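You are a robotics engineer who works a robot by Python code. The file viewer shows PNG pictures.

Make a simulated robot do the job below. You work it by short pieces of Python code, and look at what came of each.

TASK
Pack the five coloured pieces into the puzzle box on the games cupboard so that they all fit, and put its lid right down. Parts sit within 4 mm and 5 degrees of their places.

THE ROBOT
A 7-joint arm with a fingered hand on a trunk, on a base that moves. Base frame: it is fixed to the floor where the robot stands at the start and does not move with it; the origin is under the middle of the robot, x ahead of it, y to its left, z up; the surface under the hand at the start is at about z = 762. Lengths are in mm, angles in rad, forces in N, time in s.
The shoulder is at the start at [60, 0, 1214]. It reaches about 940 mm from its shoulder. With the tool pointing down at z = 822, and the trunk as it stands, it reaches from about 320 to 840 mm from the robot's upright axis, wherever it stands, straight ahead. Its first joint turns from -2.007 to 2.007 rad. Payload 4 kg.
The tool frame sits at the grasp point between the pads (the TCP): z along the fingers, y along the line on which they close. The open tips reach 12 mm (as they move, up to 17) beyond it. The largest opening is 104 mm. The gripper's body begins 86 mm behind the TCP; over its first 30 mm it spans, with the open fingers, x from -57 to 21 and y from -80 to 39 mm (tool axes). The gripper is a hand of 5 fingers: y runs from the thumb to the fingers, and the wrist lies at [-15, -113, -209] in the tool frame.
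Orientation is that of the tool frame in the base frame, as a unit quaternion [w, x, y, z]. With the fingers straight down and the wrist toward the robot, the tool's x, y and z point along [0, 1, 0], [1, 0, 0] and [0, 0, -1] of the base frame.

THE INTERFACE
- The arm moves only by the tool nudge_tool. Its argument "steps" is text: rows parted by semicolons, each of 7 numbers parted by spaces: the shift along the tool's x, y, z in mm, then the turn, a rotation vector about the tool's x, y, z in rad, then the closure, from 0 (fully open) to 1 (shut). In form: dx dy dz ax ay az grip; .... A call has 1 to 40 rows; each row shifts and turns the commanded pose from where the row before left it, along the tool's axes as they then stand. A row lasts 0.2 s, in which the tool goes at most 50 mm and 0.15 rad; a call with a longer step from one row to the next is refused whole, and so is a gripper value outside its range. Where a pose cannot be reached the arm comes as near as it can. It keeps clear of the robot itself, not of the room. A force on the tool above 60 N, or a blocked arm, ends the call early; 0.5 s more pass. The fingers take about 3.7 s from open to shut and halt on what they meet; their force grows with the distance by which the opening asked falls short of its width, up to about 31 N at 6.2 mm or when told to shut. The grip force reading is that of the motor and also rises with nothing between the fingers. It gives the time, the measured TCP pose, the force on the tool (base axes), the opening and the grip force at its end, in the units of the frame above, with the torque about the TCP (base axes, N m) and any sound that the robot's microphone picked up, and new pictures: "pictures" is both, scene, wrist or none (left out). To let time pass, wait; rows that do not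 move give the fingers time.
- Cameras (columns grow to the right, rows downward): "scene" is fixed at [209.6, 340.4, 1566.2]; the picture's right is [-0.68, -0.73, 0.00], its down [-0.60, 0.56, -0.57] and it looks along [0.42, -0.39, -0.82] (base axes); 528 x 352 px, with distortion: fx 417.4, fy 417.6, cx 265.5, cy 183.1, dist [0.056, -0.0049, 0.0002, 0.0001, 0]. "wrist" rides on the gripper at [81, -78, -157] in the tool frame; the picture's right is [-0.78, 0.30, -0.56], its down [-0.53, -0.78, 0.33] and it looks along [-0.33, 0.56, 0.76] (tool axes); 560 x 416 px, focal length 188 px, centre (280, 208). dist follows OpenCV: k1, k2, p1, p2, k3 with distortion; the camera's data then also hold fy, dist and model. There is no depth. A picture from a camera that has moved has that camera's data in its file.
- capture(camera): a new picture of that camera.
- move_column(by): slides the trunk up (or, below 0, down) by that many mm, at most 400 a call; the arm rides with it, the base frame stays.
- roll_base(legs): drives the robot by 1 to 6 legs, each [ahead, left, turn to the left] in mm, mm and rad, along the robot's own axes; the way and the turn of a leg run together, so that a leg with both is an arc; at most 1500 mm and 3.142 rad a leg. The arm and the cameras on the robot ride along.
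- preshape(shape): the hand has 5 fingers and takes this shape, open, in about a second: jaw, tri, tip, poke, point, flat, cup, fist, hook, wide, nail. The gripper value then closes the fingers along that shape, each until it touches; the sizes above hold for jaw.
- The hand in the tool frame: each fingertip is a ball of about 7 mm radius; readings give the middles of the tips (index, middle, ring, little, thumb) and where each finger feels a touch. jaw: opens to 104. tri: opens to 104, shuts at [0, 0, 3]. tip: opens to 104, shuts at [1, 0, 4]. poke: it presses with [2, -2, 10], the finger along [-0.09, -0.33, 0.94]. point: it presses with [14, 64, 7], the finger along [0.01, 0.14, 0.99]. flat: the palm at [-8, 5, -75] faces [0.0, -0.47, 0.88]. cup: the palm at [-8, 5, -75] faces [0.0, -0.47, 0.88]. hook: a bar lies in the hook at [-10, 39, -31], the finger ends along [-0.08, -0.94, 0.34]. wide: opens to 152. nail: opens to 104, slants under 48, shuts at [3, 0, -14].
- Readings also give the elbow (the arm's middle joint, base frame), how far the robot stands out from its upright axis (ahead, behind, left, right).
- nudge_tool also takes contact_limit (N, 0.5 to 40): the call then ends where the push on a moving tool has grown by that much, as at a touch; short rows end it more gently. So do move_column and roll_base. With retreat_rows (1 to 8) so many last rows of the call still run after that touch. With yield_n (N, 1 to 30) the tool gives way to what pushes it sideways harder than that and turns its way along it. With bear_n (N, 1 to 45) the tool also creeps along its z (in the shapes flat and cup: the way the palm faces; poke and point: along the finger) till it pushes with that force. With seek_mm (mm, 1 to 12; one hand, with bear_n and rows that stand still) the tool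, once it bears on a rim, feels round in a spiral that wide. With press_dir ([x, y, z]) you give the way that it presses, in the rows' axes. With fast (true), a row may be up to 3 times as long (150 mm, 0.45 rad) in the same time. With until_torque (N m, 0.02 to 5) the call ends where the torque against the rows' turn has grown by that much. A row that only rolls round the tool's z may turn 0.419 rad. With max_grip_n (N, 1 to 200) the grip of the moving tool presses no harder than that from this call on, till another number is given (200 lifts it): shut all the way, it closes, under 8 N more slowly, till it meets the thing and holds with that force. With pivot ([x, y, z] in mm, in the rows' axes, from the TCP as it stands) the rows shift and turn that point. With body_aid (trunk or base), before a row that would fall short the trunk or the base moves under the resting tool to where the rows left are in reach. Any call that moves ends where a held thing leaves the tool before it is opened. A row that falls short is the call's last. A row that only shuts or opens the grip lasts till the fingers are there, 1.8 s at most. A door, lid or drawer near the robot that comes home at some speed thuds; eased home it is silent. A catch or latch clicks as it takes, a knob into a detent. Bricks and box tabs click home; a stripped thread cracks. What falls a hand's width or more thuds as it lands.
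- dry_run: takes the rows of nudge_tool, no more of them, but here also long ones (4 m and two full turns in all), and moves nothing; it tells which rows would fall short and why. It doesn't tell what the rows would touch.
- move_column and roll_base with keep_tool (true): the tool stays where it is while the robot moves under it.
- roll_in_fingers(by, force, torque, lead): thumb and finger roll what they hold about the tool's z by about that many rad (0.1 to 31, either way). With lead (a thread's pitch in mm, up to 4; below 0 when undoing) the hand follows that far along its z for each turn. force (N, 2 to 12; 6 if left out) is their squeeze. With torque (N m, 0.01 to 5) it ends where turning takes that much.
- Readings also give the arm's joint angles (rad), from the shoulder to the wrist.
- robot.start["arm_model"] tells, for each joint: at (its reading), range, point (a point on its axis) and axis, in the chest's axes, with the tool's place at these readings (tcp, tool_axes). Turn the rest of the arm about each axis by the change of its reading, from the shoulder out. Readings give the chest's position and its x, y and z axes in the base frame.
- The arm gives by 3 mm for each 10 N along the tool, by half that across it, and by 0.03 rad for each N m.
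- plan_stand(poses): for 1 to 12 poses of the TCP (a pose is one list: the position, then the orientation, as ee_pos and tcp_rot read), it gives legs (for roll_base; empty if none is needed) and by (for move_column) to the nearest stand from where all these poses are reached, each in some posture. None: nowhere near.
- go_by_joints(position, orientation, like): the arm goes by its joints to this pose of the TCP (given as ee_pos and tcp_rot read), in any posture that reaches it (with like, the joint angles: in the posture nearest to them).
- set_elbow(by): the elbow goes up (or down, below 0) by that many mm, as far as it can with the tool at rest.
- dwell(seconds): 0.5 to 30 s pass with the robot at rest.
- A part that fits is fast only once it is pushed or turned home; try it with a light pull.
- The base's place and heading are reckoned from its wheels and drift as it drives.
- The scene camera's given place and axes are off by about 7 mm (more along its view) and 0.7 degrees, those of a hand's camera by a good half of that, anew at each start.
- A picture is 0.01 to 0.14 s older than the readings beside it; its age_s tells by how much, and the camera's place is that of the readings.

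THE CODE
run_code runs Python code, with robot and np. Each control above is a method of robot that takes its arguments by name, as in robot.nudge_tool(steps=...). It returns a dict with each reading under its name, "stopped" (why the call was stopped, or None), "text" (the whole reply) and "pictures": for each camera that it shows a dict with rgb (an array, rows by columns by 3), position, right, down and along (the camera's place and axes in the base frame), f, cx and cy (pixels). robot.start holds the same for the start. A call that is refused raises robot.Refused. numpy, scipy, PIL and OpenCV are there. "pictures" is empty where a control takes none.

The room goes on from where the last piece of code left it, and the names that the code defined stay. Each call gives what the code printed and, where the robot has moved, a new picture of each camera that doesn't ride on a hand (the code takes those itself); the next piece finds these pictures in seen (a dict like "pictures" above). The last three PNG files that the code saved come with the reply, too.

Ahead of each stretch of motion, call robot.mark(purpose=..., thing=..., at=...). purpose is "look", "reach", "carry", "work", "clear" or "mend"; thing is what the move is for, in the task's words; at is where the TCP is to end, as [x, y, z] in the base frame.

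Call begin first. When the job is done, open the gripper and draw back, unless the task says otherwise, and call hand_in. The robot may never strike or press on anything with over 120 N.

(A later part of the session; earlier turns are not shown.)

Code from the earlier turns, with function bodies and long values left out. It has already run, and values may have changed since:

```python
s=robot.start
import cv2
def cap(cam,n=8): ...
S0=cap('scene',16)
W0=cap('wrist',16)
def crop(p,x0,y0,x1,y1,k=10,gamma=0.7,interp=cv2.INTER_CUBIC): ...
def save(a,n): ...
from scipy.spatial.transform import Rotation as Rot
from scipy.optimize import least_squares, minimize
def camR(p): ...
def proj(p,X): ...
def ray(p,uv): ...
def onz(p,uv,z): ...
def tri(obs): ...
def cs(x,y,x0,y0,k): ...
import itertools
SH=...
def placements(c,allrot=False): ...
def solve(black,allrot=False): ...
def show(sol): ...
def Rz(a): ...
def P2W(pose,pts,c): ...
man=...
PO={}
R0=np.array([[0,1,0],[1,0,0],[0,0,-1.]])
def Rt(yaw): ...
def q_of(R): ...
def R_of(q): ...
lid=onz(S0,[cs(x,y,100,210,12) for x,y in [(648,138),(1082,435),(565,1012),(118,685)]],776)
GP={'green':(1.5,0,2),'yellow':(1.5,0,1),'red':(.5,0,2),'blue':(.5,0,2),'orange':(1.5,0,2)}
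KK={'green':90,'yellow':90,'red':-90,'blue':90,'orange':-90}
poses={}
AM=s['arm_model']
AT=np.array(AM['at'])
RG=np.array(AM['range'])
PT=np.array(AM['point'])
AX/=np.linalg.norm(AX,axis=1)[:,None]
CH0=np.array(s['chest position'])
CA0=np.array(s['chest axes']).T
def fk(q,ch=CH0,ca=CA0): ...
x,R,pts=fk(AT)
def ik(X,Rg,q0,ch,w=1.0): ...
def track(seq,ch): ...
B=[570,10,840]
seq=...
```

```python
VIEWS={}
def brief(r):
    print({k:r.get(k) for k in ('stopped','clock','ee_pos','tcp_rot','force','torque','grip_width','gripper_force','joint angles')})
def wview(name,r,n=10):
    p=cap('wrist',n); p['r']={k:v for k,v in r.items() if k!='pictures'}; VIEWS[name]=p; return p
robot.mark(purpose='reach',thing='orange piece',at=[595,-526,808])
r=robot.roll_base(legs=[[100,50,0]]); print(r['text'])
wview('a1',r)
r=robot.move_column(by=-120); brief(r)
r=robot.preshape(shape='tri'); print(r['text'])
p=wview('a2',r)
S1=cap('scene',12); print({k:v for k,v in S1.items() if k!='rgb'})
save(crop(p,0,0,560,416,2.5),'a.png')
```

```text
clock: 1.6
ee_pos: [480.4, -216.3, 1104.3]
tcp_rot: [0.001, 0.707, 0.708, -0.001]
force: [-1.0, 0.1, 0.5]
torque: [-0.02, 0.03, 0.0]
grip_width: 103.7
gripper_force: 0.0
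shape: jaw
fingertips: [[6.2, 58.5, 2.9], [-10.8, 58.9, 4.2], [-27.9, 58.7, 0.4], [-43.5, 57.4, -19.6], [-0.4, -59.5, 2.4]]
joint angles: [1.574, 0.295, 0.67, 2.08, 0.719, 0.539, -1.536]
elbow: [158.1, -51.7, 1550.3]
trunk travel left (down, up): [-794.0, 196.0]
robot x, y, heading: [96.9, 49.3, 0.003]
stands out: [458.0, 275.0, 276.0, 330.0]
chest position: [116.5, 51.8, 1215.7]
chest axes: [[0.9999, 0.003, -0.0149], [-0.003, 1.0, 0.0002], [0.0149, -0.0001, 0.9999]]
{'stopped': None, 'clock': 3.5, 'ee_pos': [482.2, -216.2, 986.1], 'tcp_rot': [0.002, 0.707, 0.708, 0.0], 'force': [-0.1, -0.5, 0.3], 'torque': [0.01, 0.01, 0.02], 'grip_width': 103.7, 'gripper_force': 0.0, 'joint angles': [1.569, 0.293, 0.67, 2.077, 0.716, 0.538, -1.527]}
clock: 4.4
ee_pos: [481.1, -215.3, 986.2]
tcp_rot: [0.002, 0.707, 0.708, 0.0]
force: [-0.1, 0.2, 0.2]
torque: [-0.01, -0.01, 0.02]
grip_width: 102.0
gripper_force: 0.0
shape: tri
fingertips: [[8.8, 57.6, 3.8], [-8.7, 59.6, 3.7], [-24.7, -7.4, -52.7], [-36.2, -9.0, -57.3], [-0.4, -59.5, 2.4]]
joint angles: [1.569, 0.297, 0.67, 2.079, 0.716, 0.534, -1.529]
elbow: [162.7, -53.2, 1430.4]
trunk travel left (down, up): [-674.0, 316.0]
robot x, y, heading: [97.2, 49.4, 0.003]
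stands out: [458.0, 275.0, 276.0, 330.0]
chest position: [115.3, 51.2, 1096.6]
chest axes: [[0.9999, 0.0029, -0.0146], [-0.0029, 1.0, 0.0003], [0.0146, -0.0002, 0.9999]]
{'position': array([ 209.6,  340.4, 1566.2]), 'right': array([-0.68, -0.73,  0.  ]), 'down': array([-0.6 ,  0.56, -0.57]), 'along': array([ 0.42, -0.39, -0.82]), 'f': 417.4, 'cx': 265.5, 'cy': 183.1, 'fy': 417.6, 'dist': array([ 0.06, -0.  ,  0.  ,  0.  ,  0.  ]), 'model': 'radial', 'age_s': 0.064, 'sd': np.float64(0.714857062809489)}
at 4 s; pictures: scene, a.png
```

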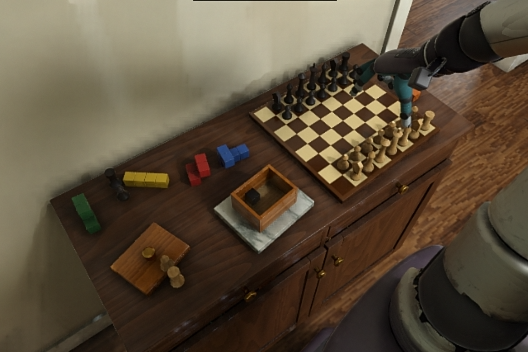

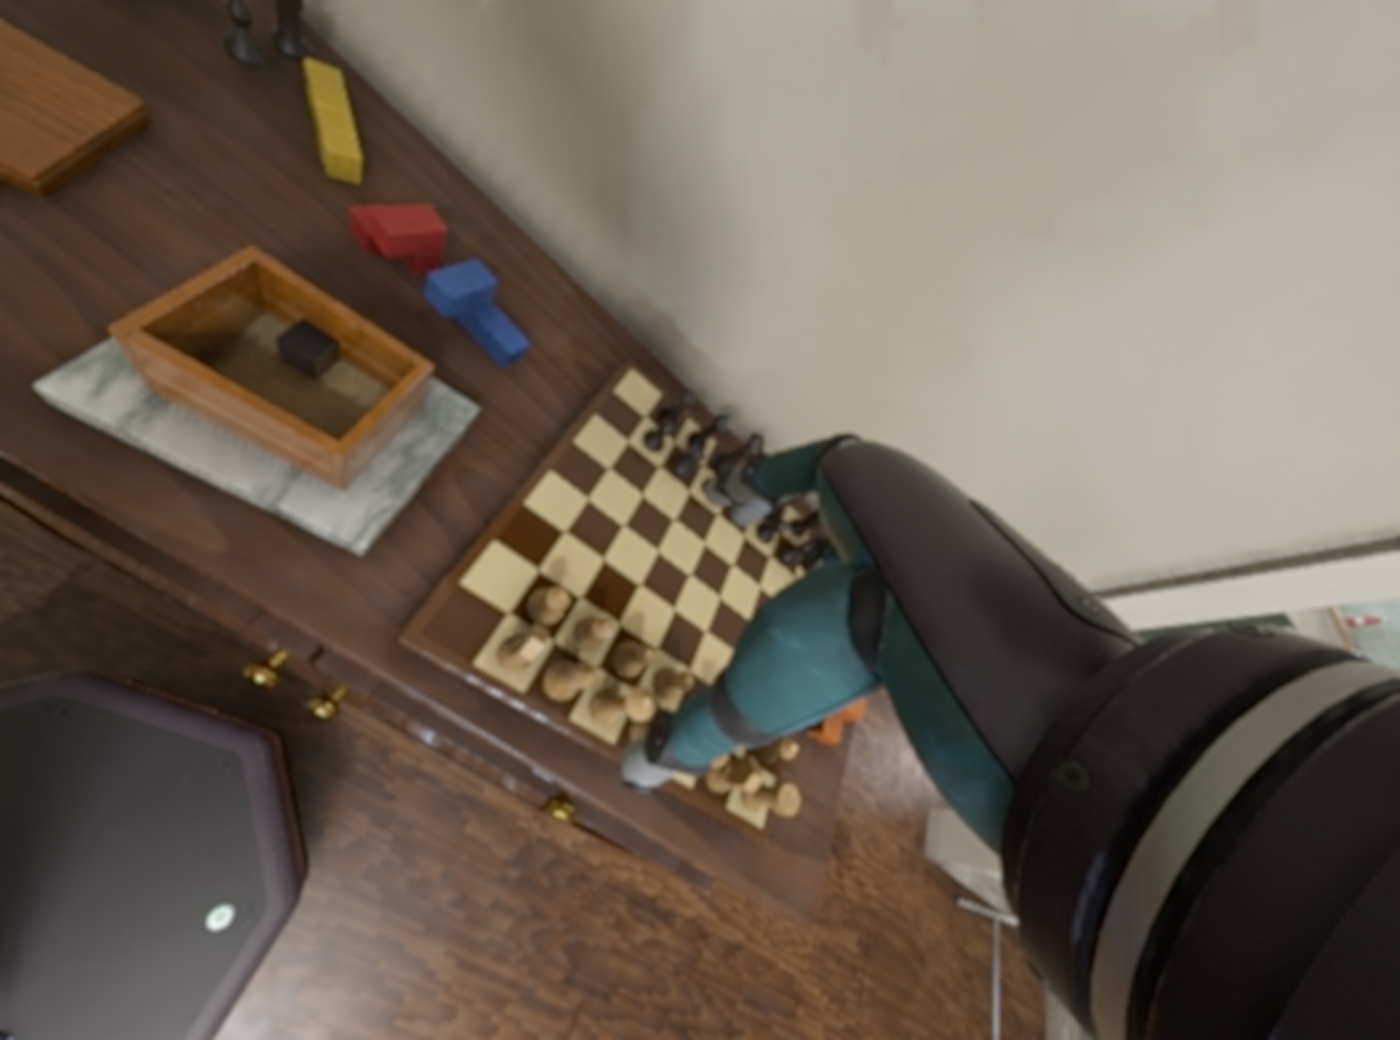

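```python
np.set_printoptions(precision=3,suppress=True,linewidth=160)
W0['r']={k:v for k,v in s.items() if k!='pictures'}; VIEWS['a0']=W0
for n,p in VIEWS.items():
    R=R_of(p['r']['tcp_rot']); print(n,p['position'],R.T@(p['position']-p['r']['ee_pos']),(camR(p)@R).ravel())
from scipy.interpolate import PchipInterpolator
CMD={'X':np.array([481.6,-215.8,986.1]),'R':R_of(r['tcp_rot']),'yaw':0.0,'g':0.0}
def rows_from(seq,start=None):
    st=start or CMD; X=st['X'].copy(); R=st['R'].copy(); rows=[]
    for Xn,Rn,g in seq:
        d=R.T@(np.array(Xn)-X); a=Rot.from_matrix(R.T@Rn).as_rotvec()
        rows.append('%.3f %.3f %.3f %.5f %.5f %.5f %.4f'%(*d,*a,g)); X=np.array(Xn,float); R=Rn
    return '; '.join(rows)
def path(wps,v=40,w=0.13,ease=True,n=None):
    # wps: (x,y,z,yaw,grip); smooth curve through them
    P=np.array([[*CMD['X'],CMD['yaw'],CMD['g']]]+[list(a) for a in wps],float)
    D=np.diff(P,axis=0); dt=np.maximum(np.maximum(np.linalg.norm(D[:,:3],axis=1)/v,np.abs(np.radians(D[:,3]))/w),0.2)
    T=np.r_[0,np.cumsum(dt)]; F=PchipInterpolator(T,P)
    tt=np.linspace(0,T[-1],600); Q=F(tt); D=np.diff(Q,axis=0)
    L=np.r_[0,np.cumsum(np.maximum(np.linalg.norm(D[:,:3],axis=1)/v,np.abs(np.radians(D[:,3]))/w)+1e-6)]
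    N=n or int(np.ceil(L[-1]+(2 if ease else 0)))
    wt=np.ones(N)
    if ease and N>=4: wt[[0,-1]]=1/3; wt[[1,-2]]=2/3
    u=np.cumsum(wt)/wt.sum()*L[-1]
    Q=F(np.interp(u,L,tt))
    return Q
def dry(wps):
    return robot.dry_run(steps=rows_from([(a[:3],Rt(a[3]),a[4]) for a in wps]))['text']
print(dry([(540,-380,950,-48,.3),(595,-526,880,-95,.5),(595,-526,808,-95,.5),(595,-526,900,-95,.5),(600,-250,940,-140,.5),(545,-15,900,-180,.5),(545,-15,840,-180,.5),(545,-15,900,-180,.5),(724,-9,880,-105,.5),(724,-9,808,-105,.5),(724,-9,900,-105,.5),(545,35,900,0,.5),(545,35,840,0,.5),(545,35,900,0,.5),(823,303,880,79,.5),(823,303,808,79,.5),(823,303,900,79,.5),(700,170,900,130,.5),(570,35,900,180,.5),(570,35,840,180,.5)]))
```

```text
a1 [ 402.9 -132.6 1261.6] [  83.364  -77.382 -157.536] [-0.775  0.298 -0.558 -0.536 -0.777  0.33  -0.335  0.555  0.762]
a2 [ 403.5 -133.  1141.8] [  81.969  -77.043 -156.051] [-0.776  0.298 -0.556 -0.535 -0.777  0.33  -0.334  0.554  0.763]
a0 [ 303.3 -185.5 1261.2] [  82.579  -76.079 -156.325] [-0.776  0.296 -0.557 -0.534 -0.778  0.331 -0.336  0.554  0.762]
every row is in reach
fingertips at the last pose, as now bent (base frame): [[509.0, 26.0, 835.0], [508.0, 44.0, 834.0], [574.0, 61.0, 890.0], [576.0, 72.0, 895.0], [626.0, 36.0, 836.0]]
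at 4 s; pictures: scene
```

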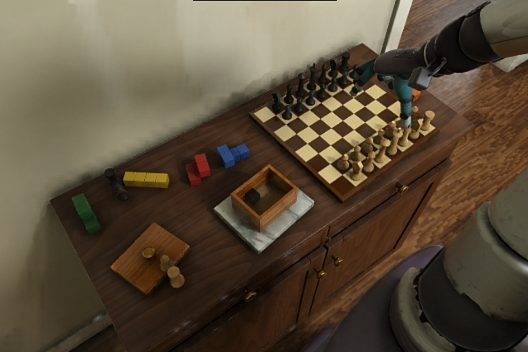

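```python
print(robot.dry_run(steps='0 0 0 0 0 0 0')['text'])
LOG=[]
def run(Q,hold=0,**kw):
    seq=[(q[:3],Rt(q[3]),q[4]) for q in Q]; seq+= [seq[-1]]*hold
    r=robot.nudge_tool(steps=rows_from(seq),**kw)
    q=Q[-1]; CMD.update(X=np.array(q[:3],float),R=Rt(q[3]),yaw=float(q[3]),g=float(q[4]))
    LOG.append((dict(CMD),{k:v for k,v in r.items() if k!='pictures'}))
    brief(r); e=Rot.from_matrix(R_of(r['tcp_rot'])@CMD['R'].T).as_rotvec()
    print('cmd',CMD['X'],'err',np.array(r['ee_pos'])-CMD['X'],'deg',np.degrees(e))
    return r
Q=path([(580,-480,930,-85,.42),(595,-526,865,-95,.5)]); print(Q)
r=run(Q); print(r['text'])
p=wview('o1',r)
save(crop(p,0,0,560,416,2.5),'a.png')
print(robot.dry_run(steps='0 0 0 0 0 0 0.5')['text'])
```

```text
every row is in reach
fingertips at the last pose, as now bent (base frame): [[537.0, -206.0, 981.0], [538.0, -224.0, 980.0], [472.0, -240.0, 1036.0], [470.0, -251.0, 1041.0], [420.0, -215.0, 982.0]]
[[ 484.014 -221.696  986.075   -2.389    0.009]
 [ 488.884 -233.679  985.872   -7.166    0.026]
 [ 496.3   -252.154  985.148  -14.331    0.054]
 [ 503.859 -271.274  983.862  -21.497    0.083]
 [ 511.576 -291.094  981.935  -28.663    0.114]
 [ 519.466 -311.676  979.276  -35.828    0.146]
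 [ 527.546 -333.087  975.779  -42.994    0.179]
 [ 535.837 -355.406  971.317  -50.159    0.215]
 [ 544.361 -378.719  965.741  -57.325    0.253]
 [ 553.144 -403.122  958.872  -64.491    0.292]
 [ 562.217 -428.722  950.499  -71.656    0.335]
 [ 571.612 -455.638  940.37   -78.822    0.379]
 [ 581.376 -484.045  927.592  -85.987    0.427]
 [ 588.876 -506.844  897.806  -91.084    0.466]
 [ 592.925 -519.491  875.856  -93.687    0.489]
 [ 595.    -526.     865.     -95.       0.5  ]]
{'stopped': None, 'clock': 8.9, 'ee_pos': [593.9, -524.6, 864.3], 'tcp_rot': [-0.001, 0.999, -0.045, 0.001], 'force': [0.7, 0.2, 0.7], 'torque': [0.01, 0.02, -0.02], 'grip_width': 51.6, 'gripper_force': 0.1, 'joint angles': [0.489, 1.258, -0.84, 0.97, 0.431, 0.66, 0.73]}
cmd [ 595. -526.  865.] err [-1.1  1.4 -0.7] deg [ 0.109 -0.119 -0.158]
clock: 8.9
ee_pos: [593.9, -524.6, 864.3]
tcp_rot: [-0.001, 0.999, -0.045, 0.001]
force: [0.7, 0.2, 0.7]
torque: [0.01, 0.02, -0.02]
grip_width: 51.6
gripper_force: 0.1
shape: tri
fingertips: [[8.1, 32.8, 3.9], [-8.4, 32.7, 3.9], [-24.6, -6.9, -55.4], [-36.1, -8.5, -60.9], [0.4, -33.4, 2.9]]
joint angles: [0.489, 1.258, -0.84, 0.97, 0.431, 0.66, 0.73]
elbow: [452.4, -103.3, 1204.6]
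joints allow a turn about the tool's z of: [0.698, -1.745]
trunk travel left (down, up): [-674.0, 316.0]
robot x, y, heading: [97.2, 49.4, 0.003]
stands out: [547.0, 275.0, 276.0, 644.0]
chest position: [116.4, 50.0, 1095.6]
chest axes: [[0.9999, 0.0029, -0.0158], [-0.0029, 1.0, 0.0009], [0.0158, -0.0008, 0.9999]]
every row is in reach
fingertips at the last pose, as now bent (base frame): [[597.0, -559.0, 859.0], [580.0, -558.0, 859.0], [568.0, -517.0, 918.0], [557.0, -515.0, 924.0], [595.0, -493.0, 860.0]]
at 9 s; pictures: scene, a.png
```

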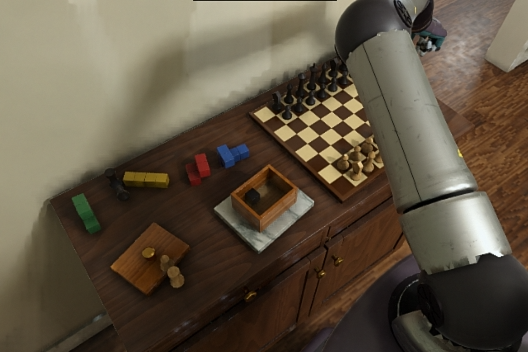

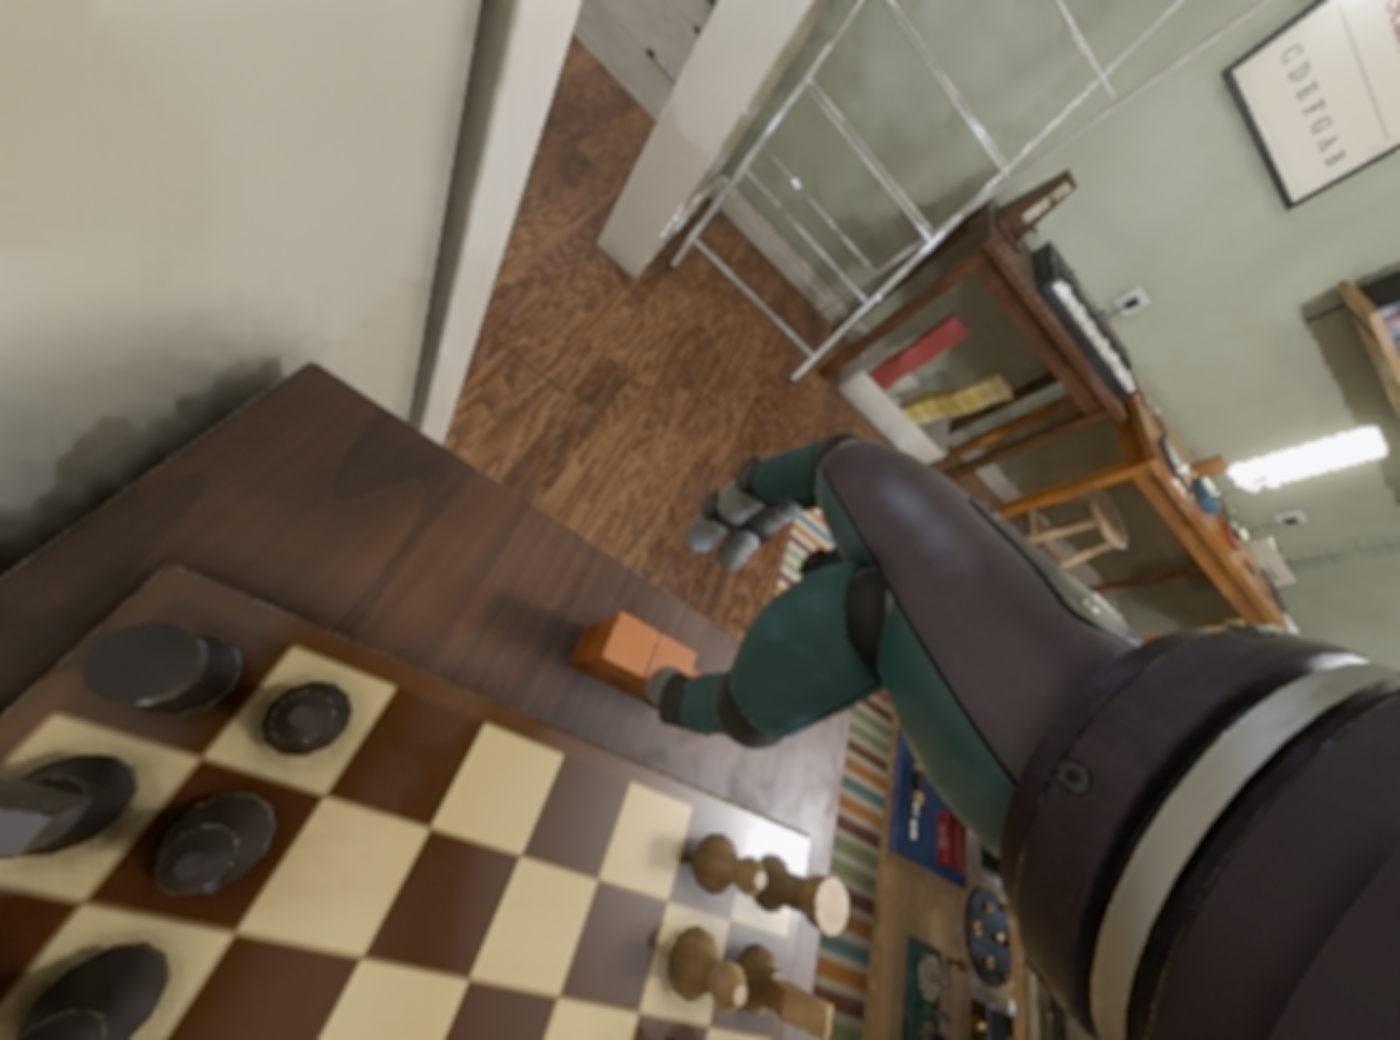

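```python
from scipy.ndimage import map_coordinates, gaussian_filter
def adj(p,*ds):
    # ds: offsets in the camera's own axes (t mm, r rad)
    R=camR(p); t=np.array(p['position'],float)
    for d in ds:
        t=t+R.T@d[:3]; R=cv2.Rodrigues(np.array(d[3:6],float))[0].T@R
    q=dict(p); q.update(position=t,right=R[0],down=R[1],along=R[2]); return q
def chessP(cb,ij): 
    ij=np.asarray(ij,float); return np.c_[(ij-4)*cb[4],np.zeros(len(ij))]@Rz(cb[3]).T+cb[:3]
uv=np.array([(760,342),(1093,226),(1307,383),(953,518)])/3-.5; ij=[(8,8),(6,0),(0,0),(2,8)]
cb=least_squares(lambda v:(proj(S0,chessP(np.r_[v[:2],770,v[2:]],ij))-uv).ravel(),[600,-300,-5,40]); print(cb.x,cb.fun)
cb=np.r_[cb.x[:2],770,cb.x[2:]]
def chess_detect(p,cb,srch=7):
    g=p['rgb'].mean(2); out=[]
    u=np.linspace(-.28,.28,15); A,B=np.meshgrid(u,u); off=np.c_[A.ravel(),B.ravel()]
    for i in range(1,8):
        for j in range(1,8):
            c=proj(p,chessP(cb,[(i,j)]))[0]
            if not(12<c[0]<g.shape[1]-12 and 12<c[1]<g.shape[0]-12): continue
            o=proj(p,chessP(cb,off+[i,j]))-c
            T=np.tanh(off[:,0]/.06)*np.tanh(off[:,1]/.06)*(1 if (i+j)%2==0 else -1); T/=np.linalg.norm(T)
            def sc(d):
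                v=map_coordinates(g,[(o[:,1]+c[1]+d[1]),(o[:,0]+c[0]+d[0])],order=1,mode='nearest'); v=v-v.mean(); return -(v@T)/(np.linalg.norm(v)+1e-6)
            ds=[(a,b) for a in range(-srch,srch+1) for b in range(-srch,srch+1)]
            d0=np.array(min(ds,key=sc),float)
            m=minimize(sc,d0,method='Nelder-Mead',options={'initial_simplex':[d0,d0+[.5,0],d0+[0,.5]],'xatol':.01})
            if m.fun<-.93: out.append((i,j,*(c+m.x),*m.x,-m.fun))
    return np.array(out)
CB={'S':chess_detect(S0,cb,3)}
for n,p in VIEWS.items(): CB[n]=chess_detect(p,cb,8 if n=='o1' else 5)
for n,c in CB.items(): print(n,len(c),c[:,4:].mean(0),c[:,4:].std(0))
```

```text
[ 627.987 -318.958   -3.94    41.361] [-0.102 -0.441 -0.207  0.927  0.3   -0.49  -0.015  0.071]
S 30 [0.074 0.347 0.984] [0.326 0.183 0.012]
a1 28 [-5.981  1.848  0.962] [0.462 0.125 0.01 ]
a2 25 [-5.743  1.794  0.966] [0.692 0.236 0.016]
a0 30 [-5.255  0.696  0.957] [0.312 0.228 0.01 ]
Traceback (most recent call last):
  File "code11", line 32, in <module>
    for n,c in CB.items(): print(n,len(c),c[:,4:].mean(0),c[:,4:].std(0))
                                          ~^^^^^^
IndexError: too many indices for array: array is 1-dimensional, but 2 were indexed
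at 9 s; pictures: none, as the robot has not moved
```

```python
# ---- general model fit ----
PAR={}; PRI={}
def setp(n,v,sd,mu=None):
    PAR[n]=np.array(v,float); PRI[n]=(np.array(v if mu is None else mu,float),np.array(sd,float)*np.ones(len(v)))
setp('S',np.zeros(6),[6,6,10,.01,.01,.01]); setp('M',np.zeros(6),[3,3,4,.006,.006,.006])
VSD=[.4,.4,.4,.001,.001,.001]
for n in VIEWS: setp('v_'+n,np.zeros(6),VSD if n!='a0' else [3,3,3,.005,.005,.005])
setp('cb',cb,[50,50,20,10,5])
SV={'S':S0}
def cam(n,P=PAR): return adj(SV[n],P['S']) if n in SV else adj(VIEWS[n],P['M'],P['v_'+n])
def camkeys(n): return ['S'] if n in SV else ['M','v_'+n]
FAC={}
def solveBA(free=None,facs=None,it=6,verbose=True):
    facs=facs or list(FAC); free=free or [k for k in PAR if any(k in FAC[f][0] for f in facs)]
    idx={}; N=0
    for k in free: idx[k]=slice(N,N+len(PAR[k])); N+=len(PAR[k])
    for _ in range(it):
        H=np.zeros((N,N)); g=np.zeros(N)
        for k in free:
            H[idx[k],idx[k]]+=np.diag(1/PRI[k][1]**2); g[idx[k]]+=(PAR[k]-PRI[k][0])/PRI[k][1]**2
        for f in facs:
            keys,fn,sd,rob=FAC[f]; keys=[k for k in keys if k in idx]
            if not keys: continue
            r0=fn(PAR); J=np.zeros((len(r0),N))
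            for k in keys:
                for i in range(len(PAR[k])):
                    P=dict(PAR); v=PAR[k].copy(); v[i]+=1e-5; P[k]=v; J[:,idx[k].start+i]=(fn(P)-r0)/1e-5
            w=1/(1+(r0/max(rob,1.5*np.median(abs(r0))))**2)/sd**2
            H+=J.T@(J*w[:,None]); g+=J.T@(w*r0)
        d=-np.linalg.solve(H,g)
        for k in free: PAR[k]=PAR[k]+d[idx[k]]
    sdv=np.sqrt(np.diag(np.linalg.inv(H)))
    if verbose:
        for k in free: print(k,PAR[k],'+-',sdv[idx[k]])
        print({f:(len(FAC[f][1](PAR)),round(float(np.median(abs(FAC[f][1](PAR)))),2)) for f in facs if any(k in idx for k in FAC[f][0])})
def addchess(n,c):
    if len(c): FAC['cb',n]=(camkeys(n)+['cb'],lambda P:(proj(cam(n,P),chessP(P['cb'],c[:,:2]))-c[:,2:4]).ravel(),.2,.3)
for n,c in CB.items(): addchess(n,c)
solveBA()
for n in CB:
    CB[n]=chess_detect(cam(n),PAR['cb'],6 if n=='o1' else 2); addchess(n,CB[n])
solveBA()
```

```text
S [ 1.775  0.106  6.695 -0.006  0.003  0.   ] +- [3.856 3.623 5.579 0.003 0.003 0.004]
M [-0.171 -0.449 -0.613  0.002  0.009 -0.003] +- [2.746 2.769 3.709 0.003 0.003 0.004]
v_a1 [ 0.105  0.043 -0.019 -0.     0.    -0.   ] +- [0.372 0.366 0.379 0.001 0.001 0.001]
v_a2 [-0.103 -0.06   0.033  0.    -0.     0.   ] +- [0.369 0.364 0.382 0.001 0.001 0.001]
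v_a0 [-0.251  0.498 -1.115  0.001 -0.001 -0.001] +- [1.82  1.727 1.114 0.003 0.003 0.002]
cb [ 614.104 -305.884  778.128   -4.155   39.937] +- [3.831 3.695 4.748 0.28  0.298]
{('cb', 'S'): (60, 0.07), ('cb', 'a1'): (56, 0.09), ('cb', 'a2'): (50, 0.11), ('cb', 'a0'): (60, 0.08)}
S [ 1.269  1.97   5.599 -0.006  0.004  0.002] +- [3.615 3.244 4.838 0.003 0.003 0.004]
M [-2.495 -0.271 -4.082  0.001  0.009 -0.001] +- [2.121 1.559 2.756 0.003 0.002 0.003]
v_a1 [ 0.08   0.075  0.036 -0.     0.     0.   ] +- [0.367 0.363 0.376 0.001 0.001 0.001]
v_a2 [-0.114 -0.042 -0.005  0.    -0.     0.   ] +- [0.356 0.357 0.371 0.001 0.001 0.001]
v_a0 [-0.663  0.358 -0.904  0.001 -0.    -0.001] +- [1.791 1.647 1.011 0.003 0.003 0.002]
v_o1 [ 0.001 -0.044 -0.057  0.    -0.    -0.   ] +- [0.396 0.396 0.393 0.001 0.001 0.001]
cb [ 609.846 -302.617  780.31    -4.297   39.799] +- [1.145 1.159 3.451 0.241 0.169]
{('cb', 'S'): (60, 0.07), ('cb', 'a1'): (56, 0.09), ('cb', 'a2'): (50, 0.11), ('cb', 'a0'): (60, 0.07), ('cb', 'o1'): (14, 0.14)}
at 9 s; pictures: none, as the robot has not moved
```

```python
def poly_edges(cells):
    S=set(cells); E=[]; seen_=set()
    for c in cells:
        for ax in range(3):
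            a,b=[k for k in range(3) if k!=ax]
            for sa in(-1,1):
                for sb in(-1,1):
                    m=np.array(c,float); m[a]+=sa/2; m[b]+=sb/2
                    if tuple(m) in seen_: continue
                    seen_.add(tuple(m)); occ=[];emp=[]
                    for ta in(-1,1):
                        for tb in(-1,1):
                            d=np.zeros(3); d[a]=ta; d[b]=tb
                            (occ if tuple(np.round(m+d/2).astype(int).tolist()) in S else emp).append(d)
                    if len(occ)==1: E.append((m,ax,occ[0]))
                    elif len(occ)==3: E.append((m,ax,-emp[0]))
    return E
def frame(v):
    R=Rz(v[3])
    if len(v)>4: R=R@Rot.from_rotvec(np.radians([v[4],v[5],0])).as_matrix()
    return np.array(v[:3]),R
class Piece:
    # pose: centre of cell (0,0,0), yaw [, tilts]; dims: pitch, shrink
    def __init__(s,key,cells,ontable=False):
        s.key=key; s.cells=cells; s.ontable=ontable; s.keys=[key,'dim']+(['tab'] if ontable else [])
        A=[];Bv=[];T=[]
        for m,ax,d in poly_edges(cells):
            for t in (-.3,-.1,.1,.3): A.append(m+np.eye(3)[ax]*t); Bv.append(d); T.append(np.eye(3)[ax])
        s.A,s.B,s.T=map(np.array,(A,Bv,T))
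    def fr(s,P):
        t,R=frame(P[s.key])
        if s.ontable: t[2]=P['tab'][0]+P['dim'][0]/2-P['dim'][1]
        return t,R
    def loc(s,P): return s.A*P['dim'][0]+s.B*P['dim'][1]
    def boxes(s,P):
        c,k=P['dim']; out=[(np.array(a)*c-c/2+k,np.array(a)*c+c/2-k) for a in s.cells]
        for a,b in itertools.combinations(s.cells,2):
            if abs(np.subtract(a,b)).sum()==1: out.append((np.minimum(a,b)*c-c/2+k,np.maximum(a,b)*c+c/2-k))
        return out
def rect(hx,hy,z,n=12):
    u=np.linspace(-.88,.88,n); o=np.ones(n)
    P=np.vstack([np.c_[u*hx,o*hy,o*z],np.c_[u*hx,-o*hy,o*z],np.c_[o*hx,u*hy,o*z],np.c_[-o*hx,u*hy,o*z]])
    return P,np.vstack([np.tile([1.,0,0],(2*n,1)),np.tile([0,1.,0],(2*n,1))])
class Box:
    def __init__(s,key): s.key=key; s.keys=[key,'bdim']; s.T=s.geo(PAR)[1]
    def fr(s,P): return frame(P[s.key])
    def geo(s,P):
        Lx,Ly,t,H=P['bdim']; a=[rect(Lx/2,Ly/2,0),rect(Lx/2+t,Ly/2+t,0),rect(Lx/2+t,Ly/2+t,-H)]
        for sx in(-1,1):
            for sy in(-1,1): a.append((np.array([[sx*(Lx/2+t),sy*(Ly/2+t),-H*u] for u in np.linspace(.15,.85,6)]),np.tile([0,0,1.],(6,1))))
        return np.vstack([b[0] for b in a]),np.vstack([b[1] for b in a])
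    def loc(s,P): return s.geo(P)[0]
    def boxes(s,P):
        Lx,Ly,t,H=P['bdim']; x,y=Lx/2,Ly/2
        return [tuple(map(np.array,b)) for b in [((x,-y-t,-H),(x+t,y+t,0)),((-x-t,-y-t,-H),(-x,y+t,0)),((-x-t,y,-H),(x+t,y+t,0)),((-x-t,-y-t,-H),(x+t,-y,0))]]
def wpts(o,P):
    t,R=o.fr(P); return o.loc(P)@R.T+t
def hidden(X,C,objs,P=PAR):
    h=np.zeros(len(X),bool)
    for o in objs:
        t,R=o.fr(P); x=(X-t)@R; c=(C-t)@R; d=c-x; d[abs(d)<1e-9]=1e-9
        for lo,hi in o.boxes(P):
            a=(lo+.15-x)/d; b=(hi-.15-x)/d; tn=np.minimum(a,b).max(1); tf=np.maximum(a,b).min(1)
            h|=(tn<tf)&(tf>0)&(tn<1)
    return h
MASK={}
def setmask(n,polys,k=2.5):
    m=np.zeros(cam(n)['rgb'].shape[:2],np.uint8)
    for q in polys: cv2.fillPoly(m,[np.round(np.array(q)/k-.5).astype(np.int32)],1)
    MASK[n]=cv2.dilate(m,np.ones((5,5),np.uint8))
def vis(n,o,occ):
    p=cam(n); X=wpts(o,PAR); uv=proj(p,X); H,W=p['rgb'].shape[:2]
    ok=~hidden(X,p['position'],[o]+list(occ))&(uv[:,0]>4)&(uv[:,0]<W-5)&(uv[:,1]>4)&(uv[:,1]<H-5)&((X-p['position'])@p['along']>20)
    if n in MASK: ok&=MASK[n][np.clip(uv[:,1].round(),0,H-1).astype(int),np.clip(uv[:,0].round(),0,W-1).astype(int)]==0
    return p,X,uv,ok
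def addedges(n,o,occ=(),srch=2.0,thr=4,sd=.5):
    p,X,uv,ok=vis(n,o,occ); T=o.T@o.fr(PAR)[1].T
    tg=proj(p,X+T)-uv; ln=np.linalg.norm(tg,axis=1); tg/=ln[:,None]; nr=np.c_[-tg[:,1],tg[:,0]]
    ok&=ln>.2; ids=np.where(ok)[0]
    FAC.pop((o.key,n),None)
    if len(ids)==0: return
    img=((np.clip(p['rgb'],0,255)/255)**.7*255).astype(np.float32); u=np.arange(-srch-.5,srch+.501,.1)
    prof=0
    for a in(-.7,0,.7):
        q=(uv[ids,None]+tg[ids,None]*a+nr[ids,None]*u[None,:,None]).astype(np.float32)
        prof=prof+cv2.remap(img,q[...,0],q[...,1],cv2.INTER_LANCZOS4)/3
    G=np.linalg.norm(prof[:,10:]-prof[:,:-10],axis=2); G=gaussian_filter(G,(0,2),mode='nearest'); uu=u[5:-5]
    I=[];D=[]
    for k,g in enumerate(G):
        pk=[i for i in range(1,len(g)-1) if g[i]>=g[i-1] and g[i]>g[i+1] and g[i]>thr]
        if pk:
            i=max(pk,key=lambda i:g[i]*np.exp(-.5*(uu[i]/srch)**2)); I.append(ids[k]); D.append(uu[i])
    if not I: return
    I=np.array(I); N_=nr[I]; tgt=uv[I]+N_*np.array(D)[:,None]
    FAC[o.key,n]=(camkeys(n)+o.keys,lambda P:((proj(cam(n,P),wpts(o,P)[I])-tgt)*N_).sum(1),sd,.3)
def overlay(n,objs,box=None,k=None,occ=(),size=900,extra=None):
    U=[]
    for o in objs:
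        p,X,uv,ok=vis(n,o,[b for b in list(objs)+list(occ) if b is not o]); U.append(uv[ok])
    A=np.vstack(U); H,W=p['rgb'].shape[:2]
    if box is None: box=(max(0,int(A[:,0].min())-10),max(0,int(A[:,1].min())-10),min(W,int(A[:,0].max())+11),min(H,int(A[:,1].max())+11))
    k=k or max(1,int(size/max(box[2]-box[0],box[3]-box[1])))
    a=np.ascontiguousarray(crop(p,*box,k))
    for uv,col in zip(U,itertools.cycle([(0,255,255),(255,0,255),(255,255,255),(0,255,0)])):
        for q in uv: cv2.circle(a,tuple(np.round((q-box[:2]+.5)*k-.5).astype(int).tolist()),2,col,-1)
    if extra is not None:
        for q in proj(p,extra): cv2.circle(a,tuple(np.round((q-box[:2]+.5)*k-.5).astype(int).tolist()),2,(255,255,0),-1)
    return a
def tile(ims,cols=3):
    h=max(a.shape[0] for a in ims); w=max(a.shape[1] for a in ims); rows=(len(ims)+cols-1)//cols
    o=np.zeros((h*rows,w*cols,3),np.uint8)
    for i,a in enumerate(ims): o[i//cols*h:i//cols*h+a.shape[0],i%cols*w:i%cols*w+a.shape[1]]=a
    return o
setp('dim',[23.5,.3],[2,1]); setp('tab',[768],[15]); setp('bdim',[73,96,7,50],[5,5,3,10])
OB={}
for n,(o,l) in man.items():
    pts=np.array([a for a,b in l])-[0,0,.5]; uv=np.array([cs(*b,*o,10) for a,b in l]); pS=cam('S')
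    r_=least_squares(lambda v:(proj(pS,P2W([v[0],v[1],768+11.5,v[2]],pts,v[3]))-uv).ravel(),[*PO[n][:2],PO[n][3],23]); print(n,r_.x)
    setp(n,[r_.x[0],r_.x[1],779,r_.x[2]],[20,20,20,10]); OB[n]=Piece(n,SH[n],True)
bs=[(310,437),(642,183),(880,382),(552,652)]; bw=[(505,748),(808,948),(668,1083),(320,870)]
C=np.array([tri([(cam('S'),cs(*a,205,150,10)),(cam('a0'),cs(*b,50,0,7))])[0] for a,b in zip(bs,bw)]); print(C)
setp('box',[*C.mean(0),0],[20,20,20,10]); OB['box']=Box('box')
setp('black',[*(C.mean(0)+[23.5,12,-36]),0],[20,20,20,10]); OB['black']=Piece('black',[(0,0,0)])
HANDP=[(820,435),(860,430),(1000,505),(1140,635),(1270,625),(1400,680),(1400,1040),(1030,1040),(1000,860),(930,790),(875,690),(760,748),(720,715),(740,630),(800,560),(835,555),(815,490)]
setmask('o1',[HANDP,[(645,680),(660,665),(730,672),(730,735),(665,725)],[(685,530),(745,460),(830,435),(820,505),(735,572)]])
save(overlay('a2',[OB[k] for k in('box','black','blue','red','yellow')],size=1400),'a.png')
save(overlay('o1',[OB['orange']]),'b.png')
```

```text
green [773.433 309.038 -11.61   23.917]
yellow [767.759 136.042  43.534  24.183]
red [712.626  57.389 -25.415  24.337]
blue [697.9    -0.773 -15.537  23.544]
orange [ 544.523 -506.982   -4.825   23.887]
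[[595.62   60.624 838.378]
 [595.939 -33.558 840.225]
 [526.014 -35.417 838.601]
 [524.754  58.651 838.862]]
at 9 s; pictures: a.png, b.png
```

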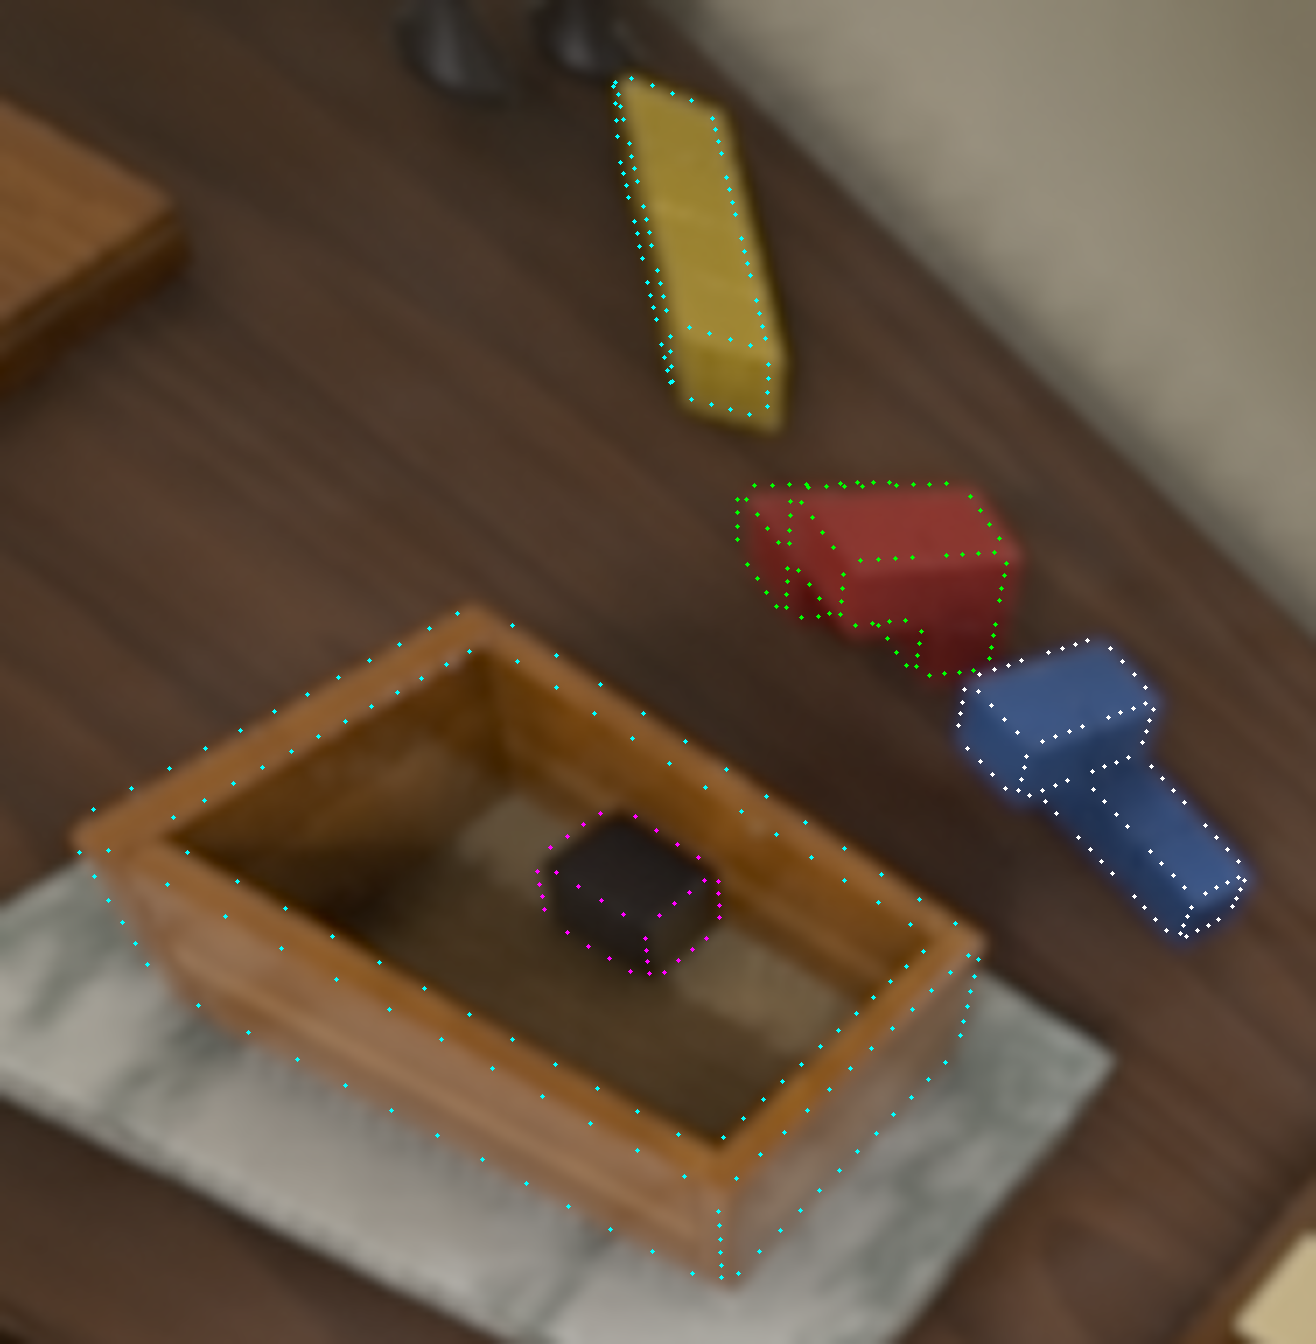

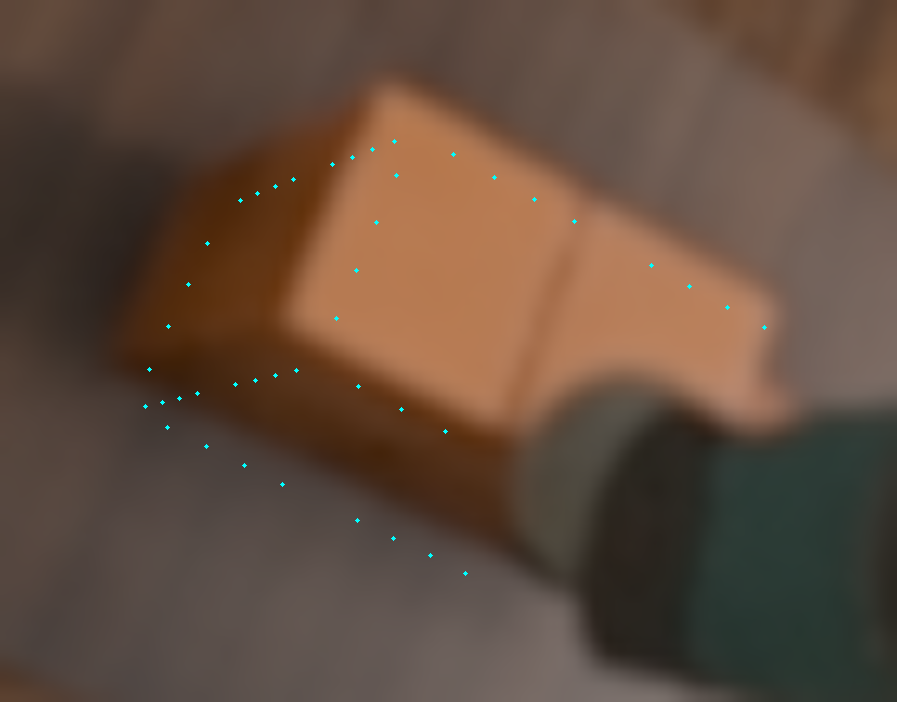

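```python
PAR['tab'][0]=764
for n,(o,l) in man.items():
    pts=np.array([a for a,b in l])-[0,0,.5]; uv=np.array([cs(*b,*o,10) for a,b in l]); pS=cam('S')
    r_=least_squares(lambda v:(proj(pS,P2W([v[0],v[1],764+11.5,v[2]],pts,v[3]))-uv).ravel(),[*PO[n][:2],PO[n][3],23])
    setp(n,[r_.x[0],r_.x[1],775,r_.x[2]],[20,20,20,10])
USE={'S':list(OB),'a0':['box','black','blue','red','yellow','green'],'a1':['box','black','blue','red','yellow'],'a2':['box','black','blue','red','yellow'],'o1':['orange']}
def reedge(views,srch):
    for n in views:
        for k in USE[n]: addedges(n,OB[k],[OB[b] for b in USE[n] if b!=k],srch)
for sr in (3,2,1.5,1.2):
    reedge(USE,sr); solveBA(it=3,verbose=sr==1.2)
save(overlay('a2',[OB[k] for k in('box','black','blue','red','yellow')],size=1400),'a.png')
CAMT=np.array([82.6,-76.8,-156.6])
for n,p in VIEWS.items():
    R=R_of(p['r']['tcp_rot']); print(n,p['position'],R.T@(p['position']-p['r']['ee_pos']),(camR(p)@R).ravel())
def tipcircles(n,rad=7,which=(0,1,4)):
    r=VIEWS[n]['r']; X=np.array(r['fingertips'])[list(which)]@R_of(r['tcp_rot']).T+r['ee_pos']; C=cam(n)['position']; out=[]
    for x in X:
        d=(x-C)/np.linalg.norm(x-C); a=np.cross(d,[0,0,1]); a/=np.linalg.norm(a); b=np.cross(d,a)
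        out+=[x+rad*(np.cos(t)*a+np.sin(t)*b) for t in np.linspace(0,6.28,24)]
    return np.array(out)
save(overlay('o1',[OB['orange']],box=(220,195,315,295),extra=tipcircles('o1'),size=1200),'b.png')
save(overlay('S',[OB[k] for k in('box','black','blue','red','yellow')],size=1500),'c.png')
```

```text
S [-1.754  2.678 11.156 -0.006  0.008 -0.   ] +- [2.919 2.702 3.811 0.002 0.002 0.003]
M [-1.224 -0.495 -4.043 -0.001  0.005 -0.004] +- [1.845 1.406 2.568 0.002 0.002 0.003]
v_a1 [ 0.165  0.056  0.185 -0.     0.001  0.001] +- [0.355 0.344 0.348 0.001 0.001 0.001]
v_a2 [-0.145 -0.061 -0.223 -0.    -0.    -0.   ] +- [0.341 0.337 0.32  0.001 0.001 0.001]
v_a0 [-0.201  0.515 -1.072  0.002 -0.    -0.001] +- [0.92  0.726 0.604 0.001 0.002 0.001]
v_o1 [-0.038 -0.013  0.016  0.    -0.    -0.   ] +- [0.392 0.394 0.386 0.001 0.001 0.001]
cb [ 608.826 -302.484  780.708   -4.167   39.717] +- [0.909 1.009 3.179 0.225 0.123]
dim [23.786 -0.19 ] +- [0.111 0.068]
tab [764.29] +- [3.215]
bdim [72.217 95.662  7.319 52.973] +- [0.317 0.35  0.102 0.482]
green [772.434 306.245 775.    -10.513] +- [ 3.112  2.782 20.     0.403]
yellow [767.757 134.612 775.     43.44 ] +- [ 2.509  2.325 20.     0.279]
red [713.19   55.388 775.    -24.78 ] +- [ 2.134  1.986 20.     0.418]
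blue [696.967  -1.436 775.    -15.443] +- [ 1.92   1.811 20.     0.365]
orange [ 546.29  -510.711  775.      -4.63 ] +- [ 0.788  0.871 20.     0.494]
box [559.899  11.941 838.454   0.909] +- [1.779 1.541 3.146 0.245]
black [585.906  24.79  798.445  -1.554] +- [1.871 1.633 3.21  0.923]
{('cb', 'S'): (60, 0.08), ('cb', 'a1'): (56, 0.1), ('cb', 'a2'): (50, 0.11), ('cb', 'a0'): (60, 0.09), ('cb', 'o1'): (14, 0.16), ('green', 'S'): (78, 0.28), ('yellow', 'S'): (70, 0.21), ('red', 'S'): (84, 0.27), ('blue', 'S'): (84, 0.19), ('orange', 'S'): (76, 0.14), ('box', 'S'): (138, 0.18), ('black', 'S'): (26, 0.22), ('box', 'a0'): (130, 0.27), ('black', 'a0'): (20, 0.37), ('blue', 'a0'): (85, 0.36), ('red', 'a0'): (79, 0.29), ('yellow', 'a0'): (59, 0.37), ('green', 'a0'): (58, 0.42), ('box', 'a1'): (125, 0.24), ('black', 'a1'): (25, 0.56), ('blue', 'a1'): (75, 0.3), ('red', 'a1'): (69, 0.19), ('yellow', 'a1'): (67, 0.36), ('box', 'a2'): (133, 0.27), ('black', 'a2'): (20, 0.14), ('blue', 'a2'): (83, 0.32), ('red', 'a2'): (73, 0.26), ('yellow', 'a2'): (59, 0.37), ('orange', 'o1'): (43, 0.26)}
a1 [ 402.9 -132.6 1261.6] [  83.364  -77.382 -157.536] [-0.775  0.298 -0.558 -0.536 -0.777  0.33  -0.335  0.555  0.762]
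a2 [ 403.5 -133.  1141.8] [  81.969  -77.043 -156.051] [-0.776  0.298 -0.556 -0.535 -0.777  0.33  -0.334  0.554  0.763]
a0 [ 303.3 -185.5 1261.2] [  82.579  -76.079 -156.325] [-0.776  0.296 -0.557 -0.534 -0.778  0.331 -0.336  0.554  0.762]
o1 [ 680.2 -453.8 1021.5] [  79.885  -78.6   -156.884] [-0.775  0.298 -0.557 -0.537 -0.776  0.332 -0.334  0.556  0.761]
at 9 s; pictures: a.png, b.png, c.png
```

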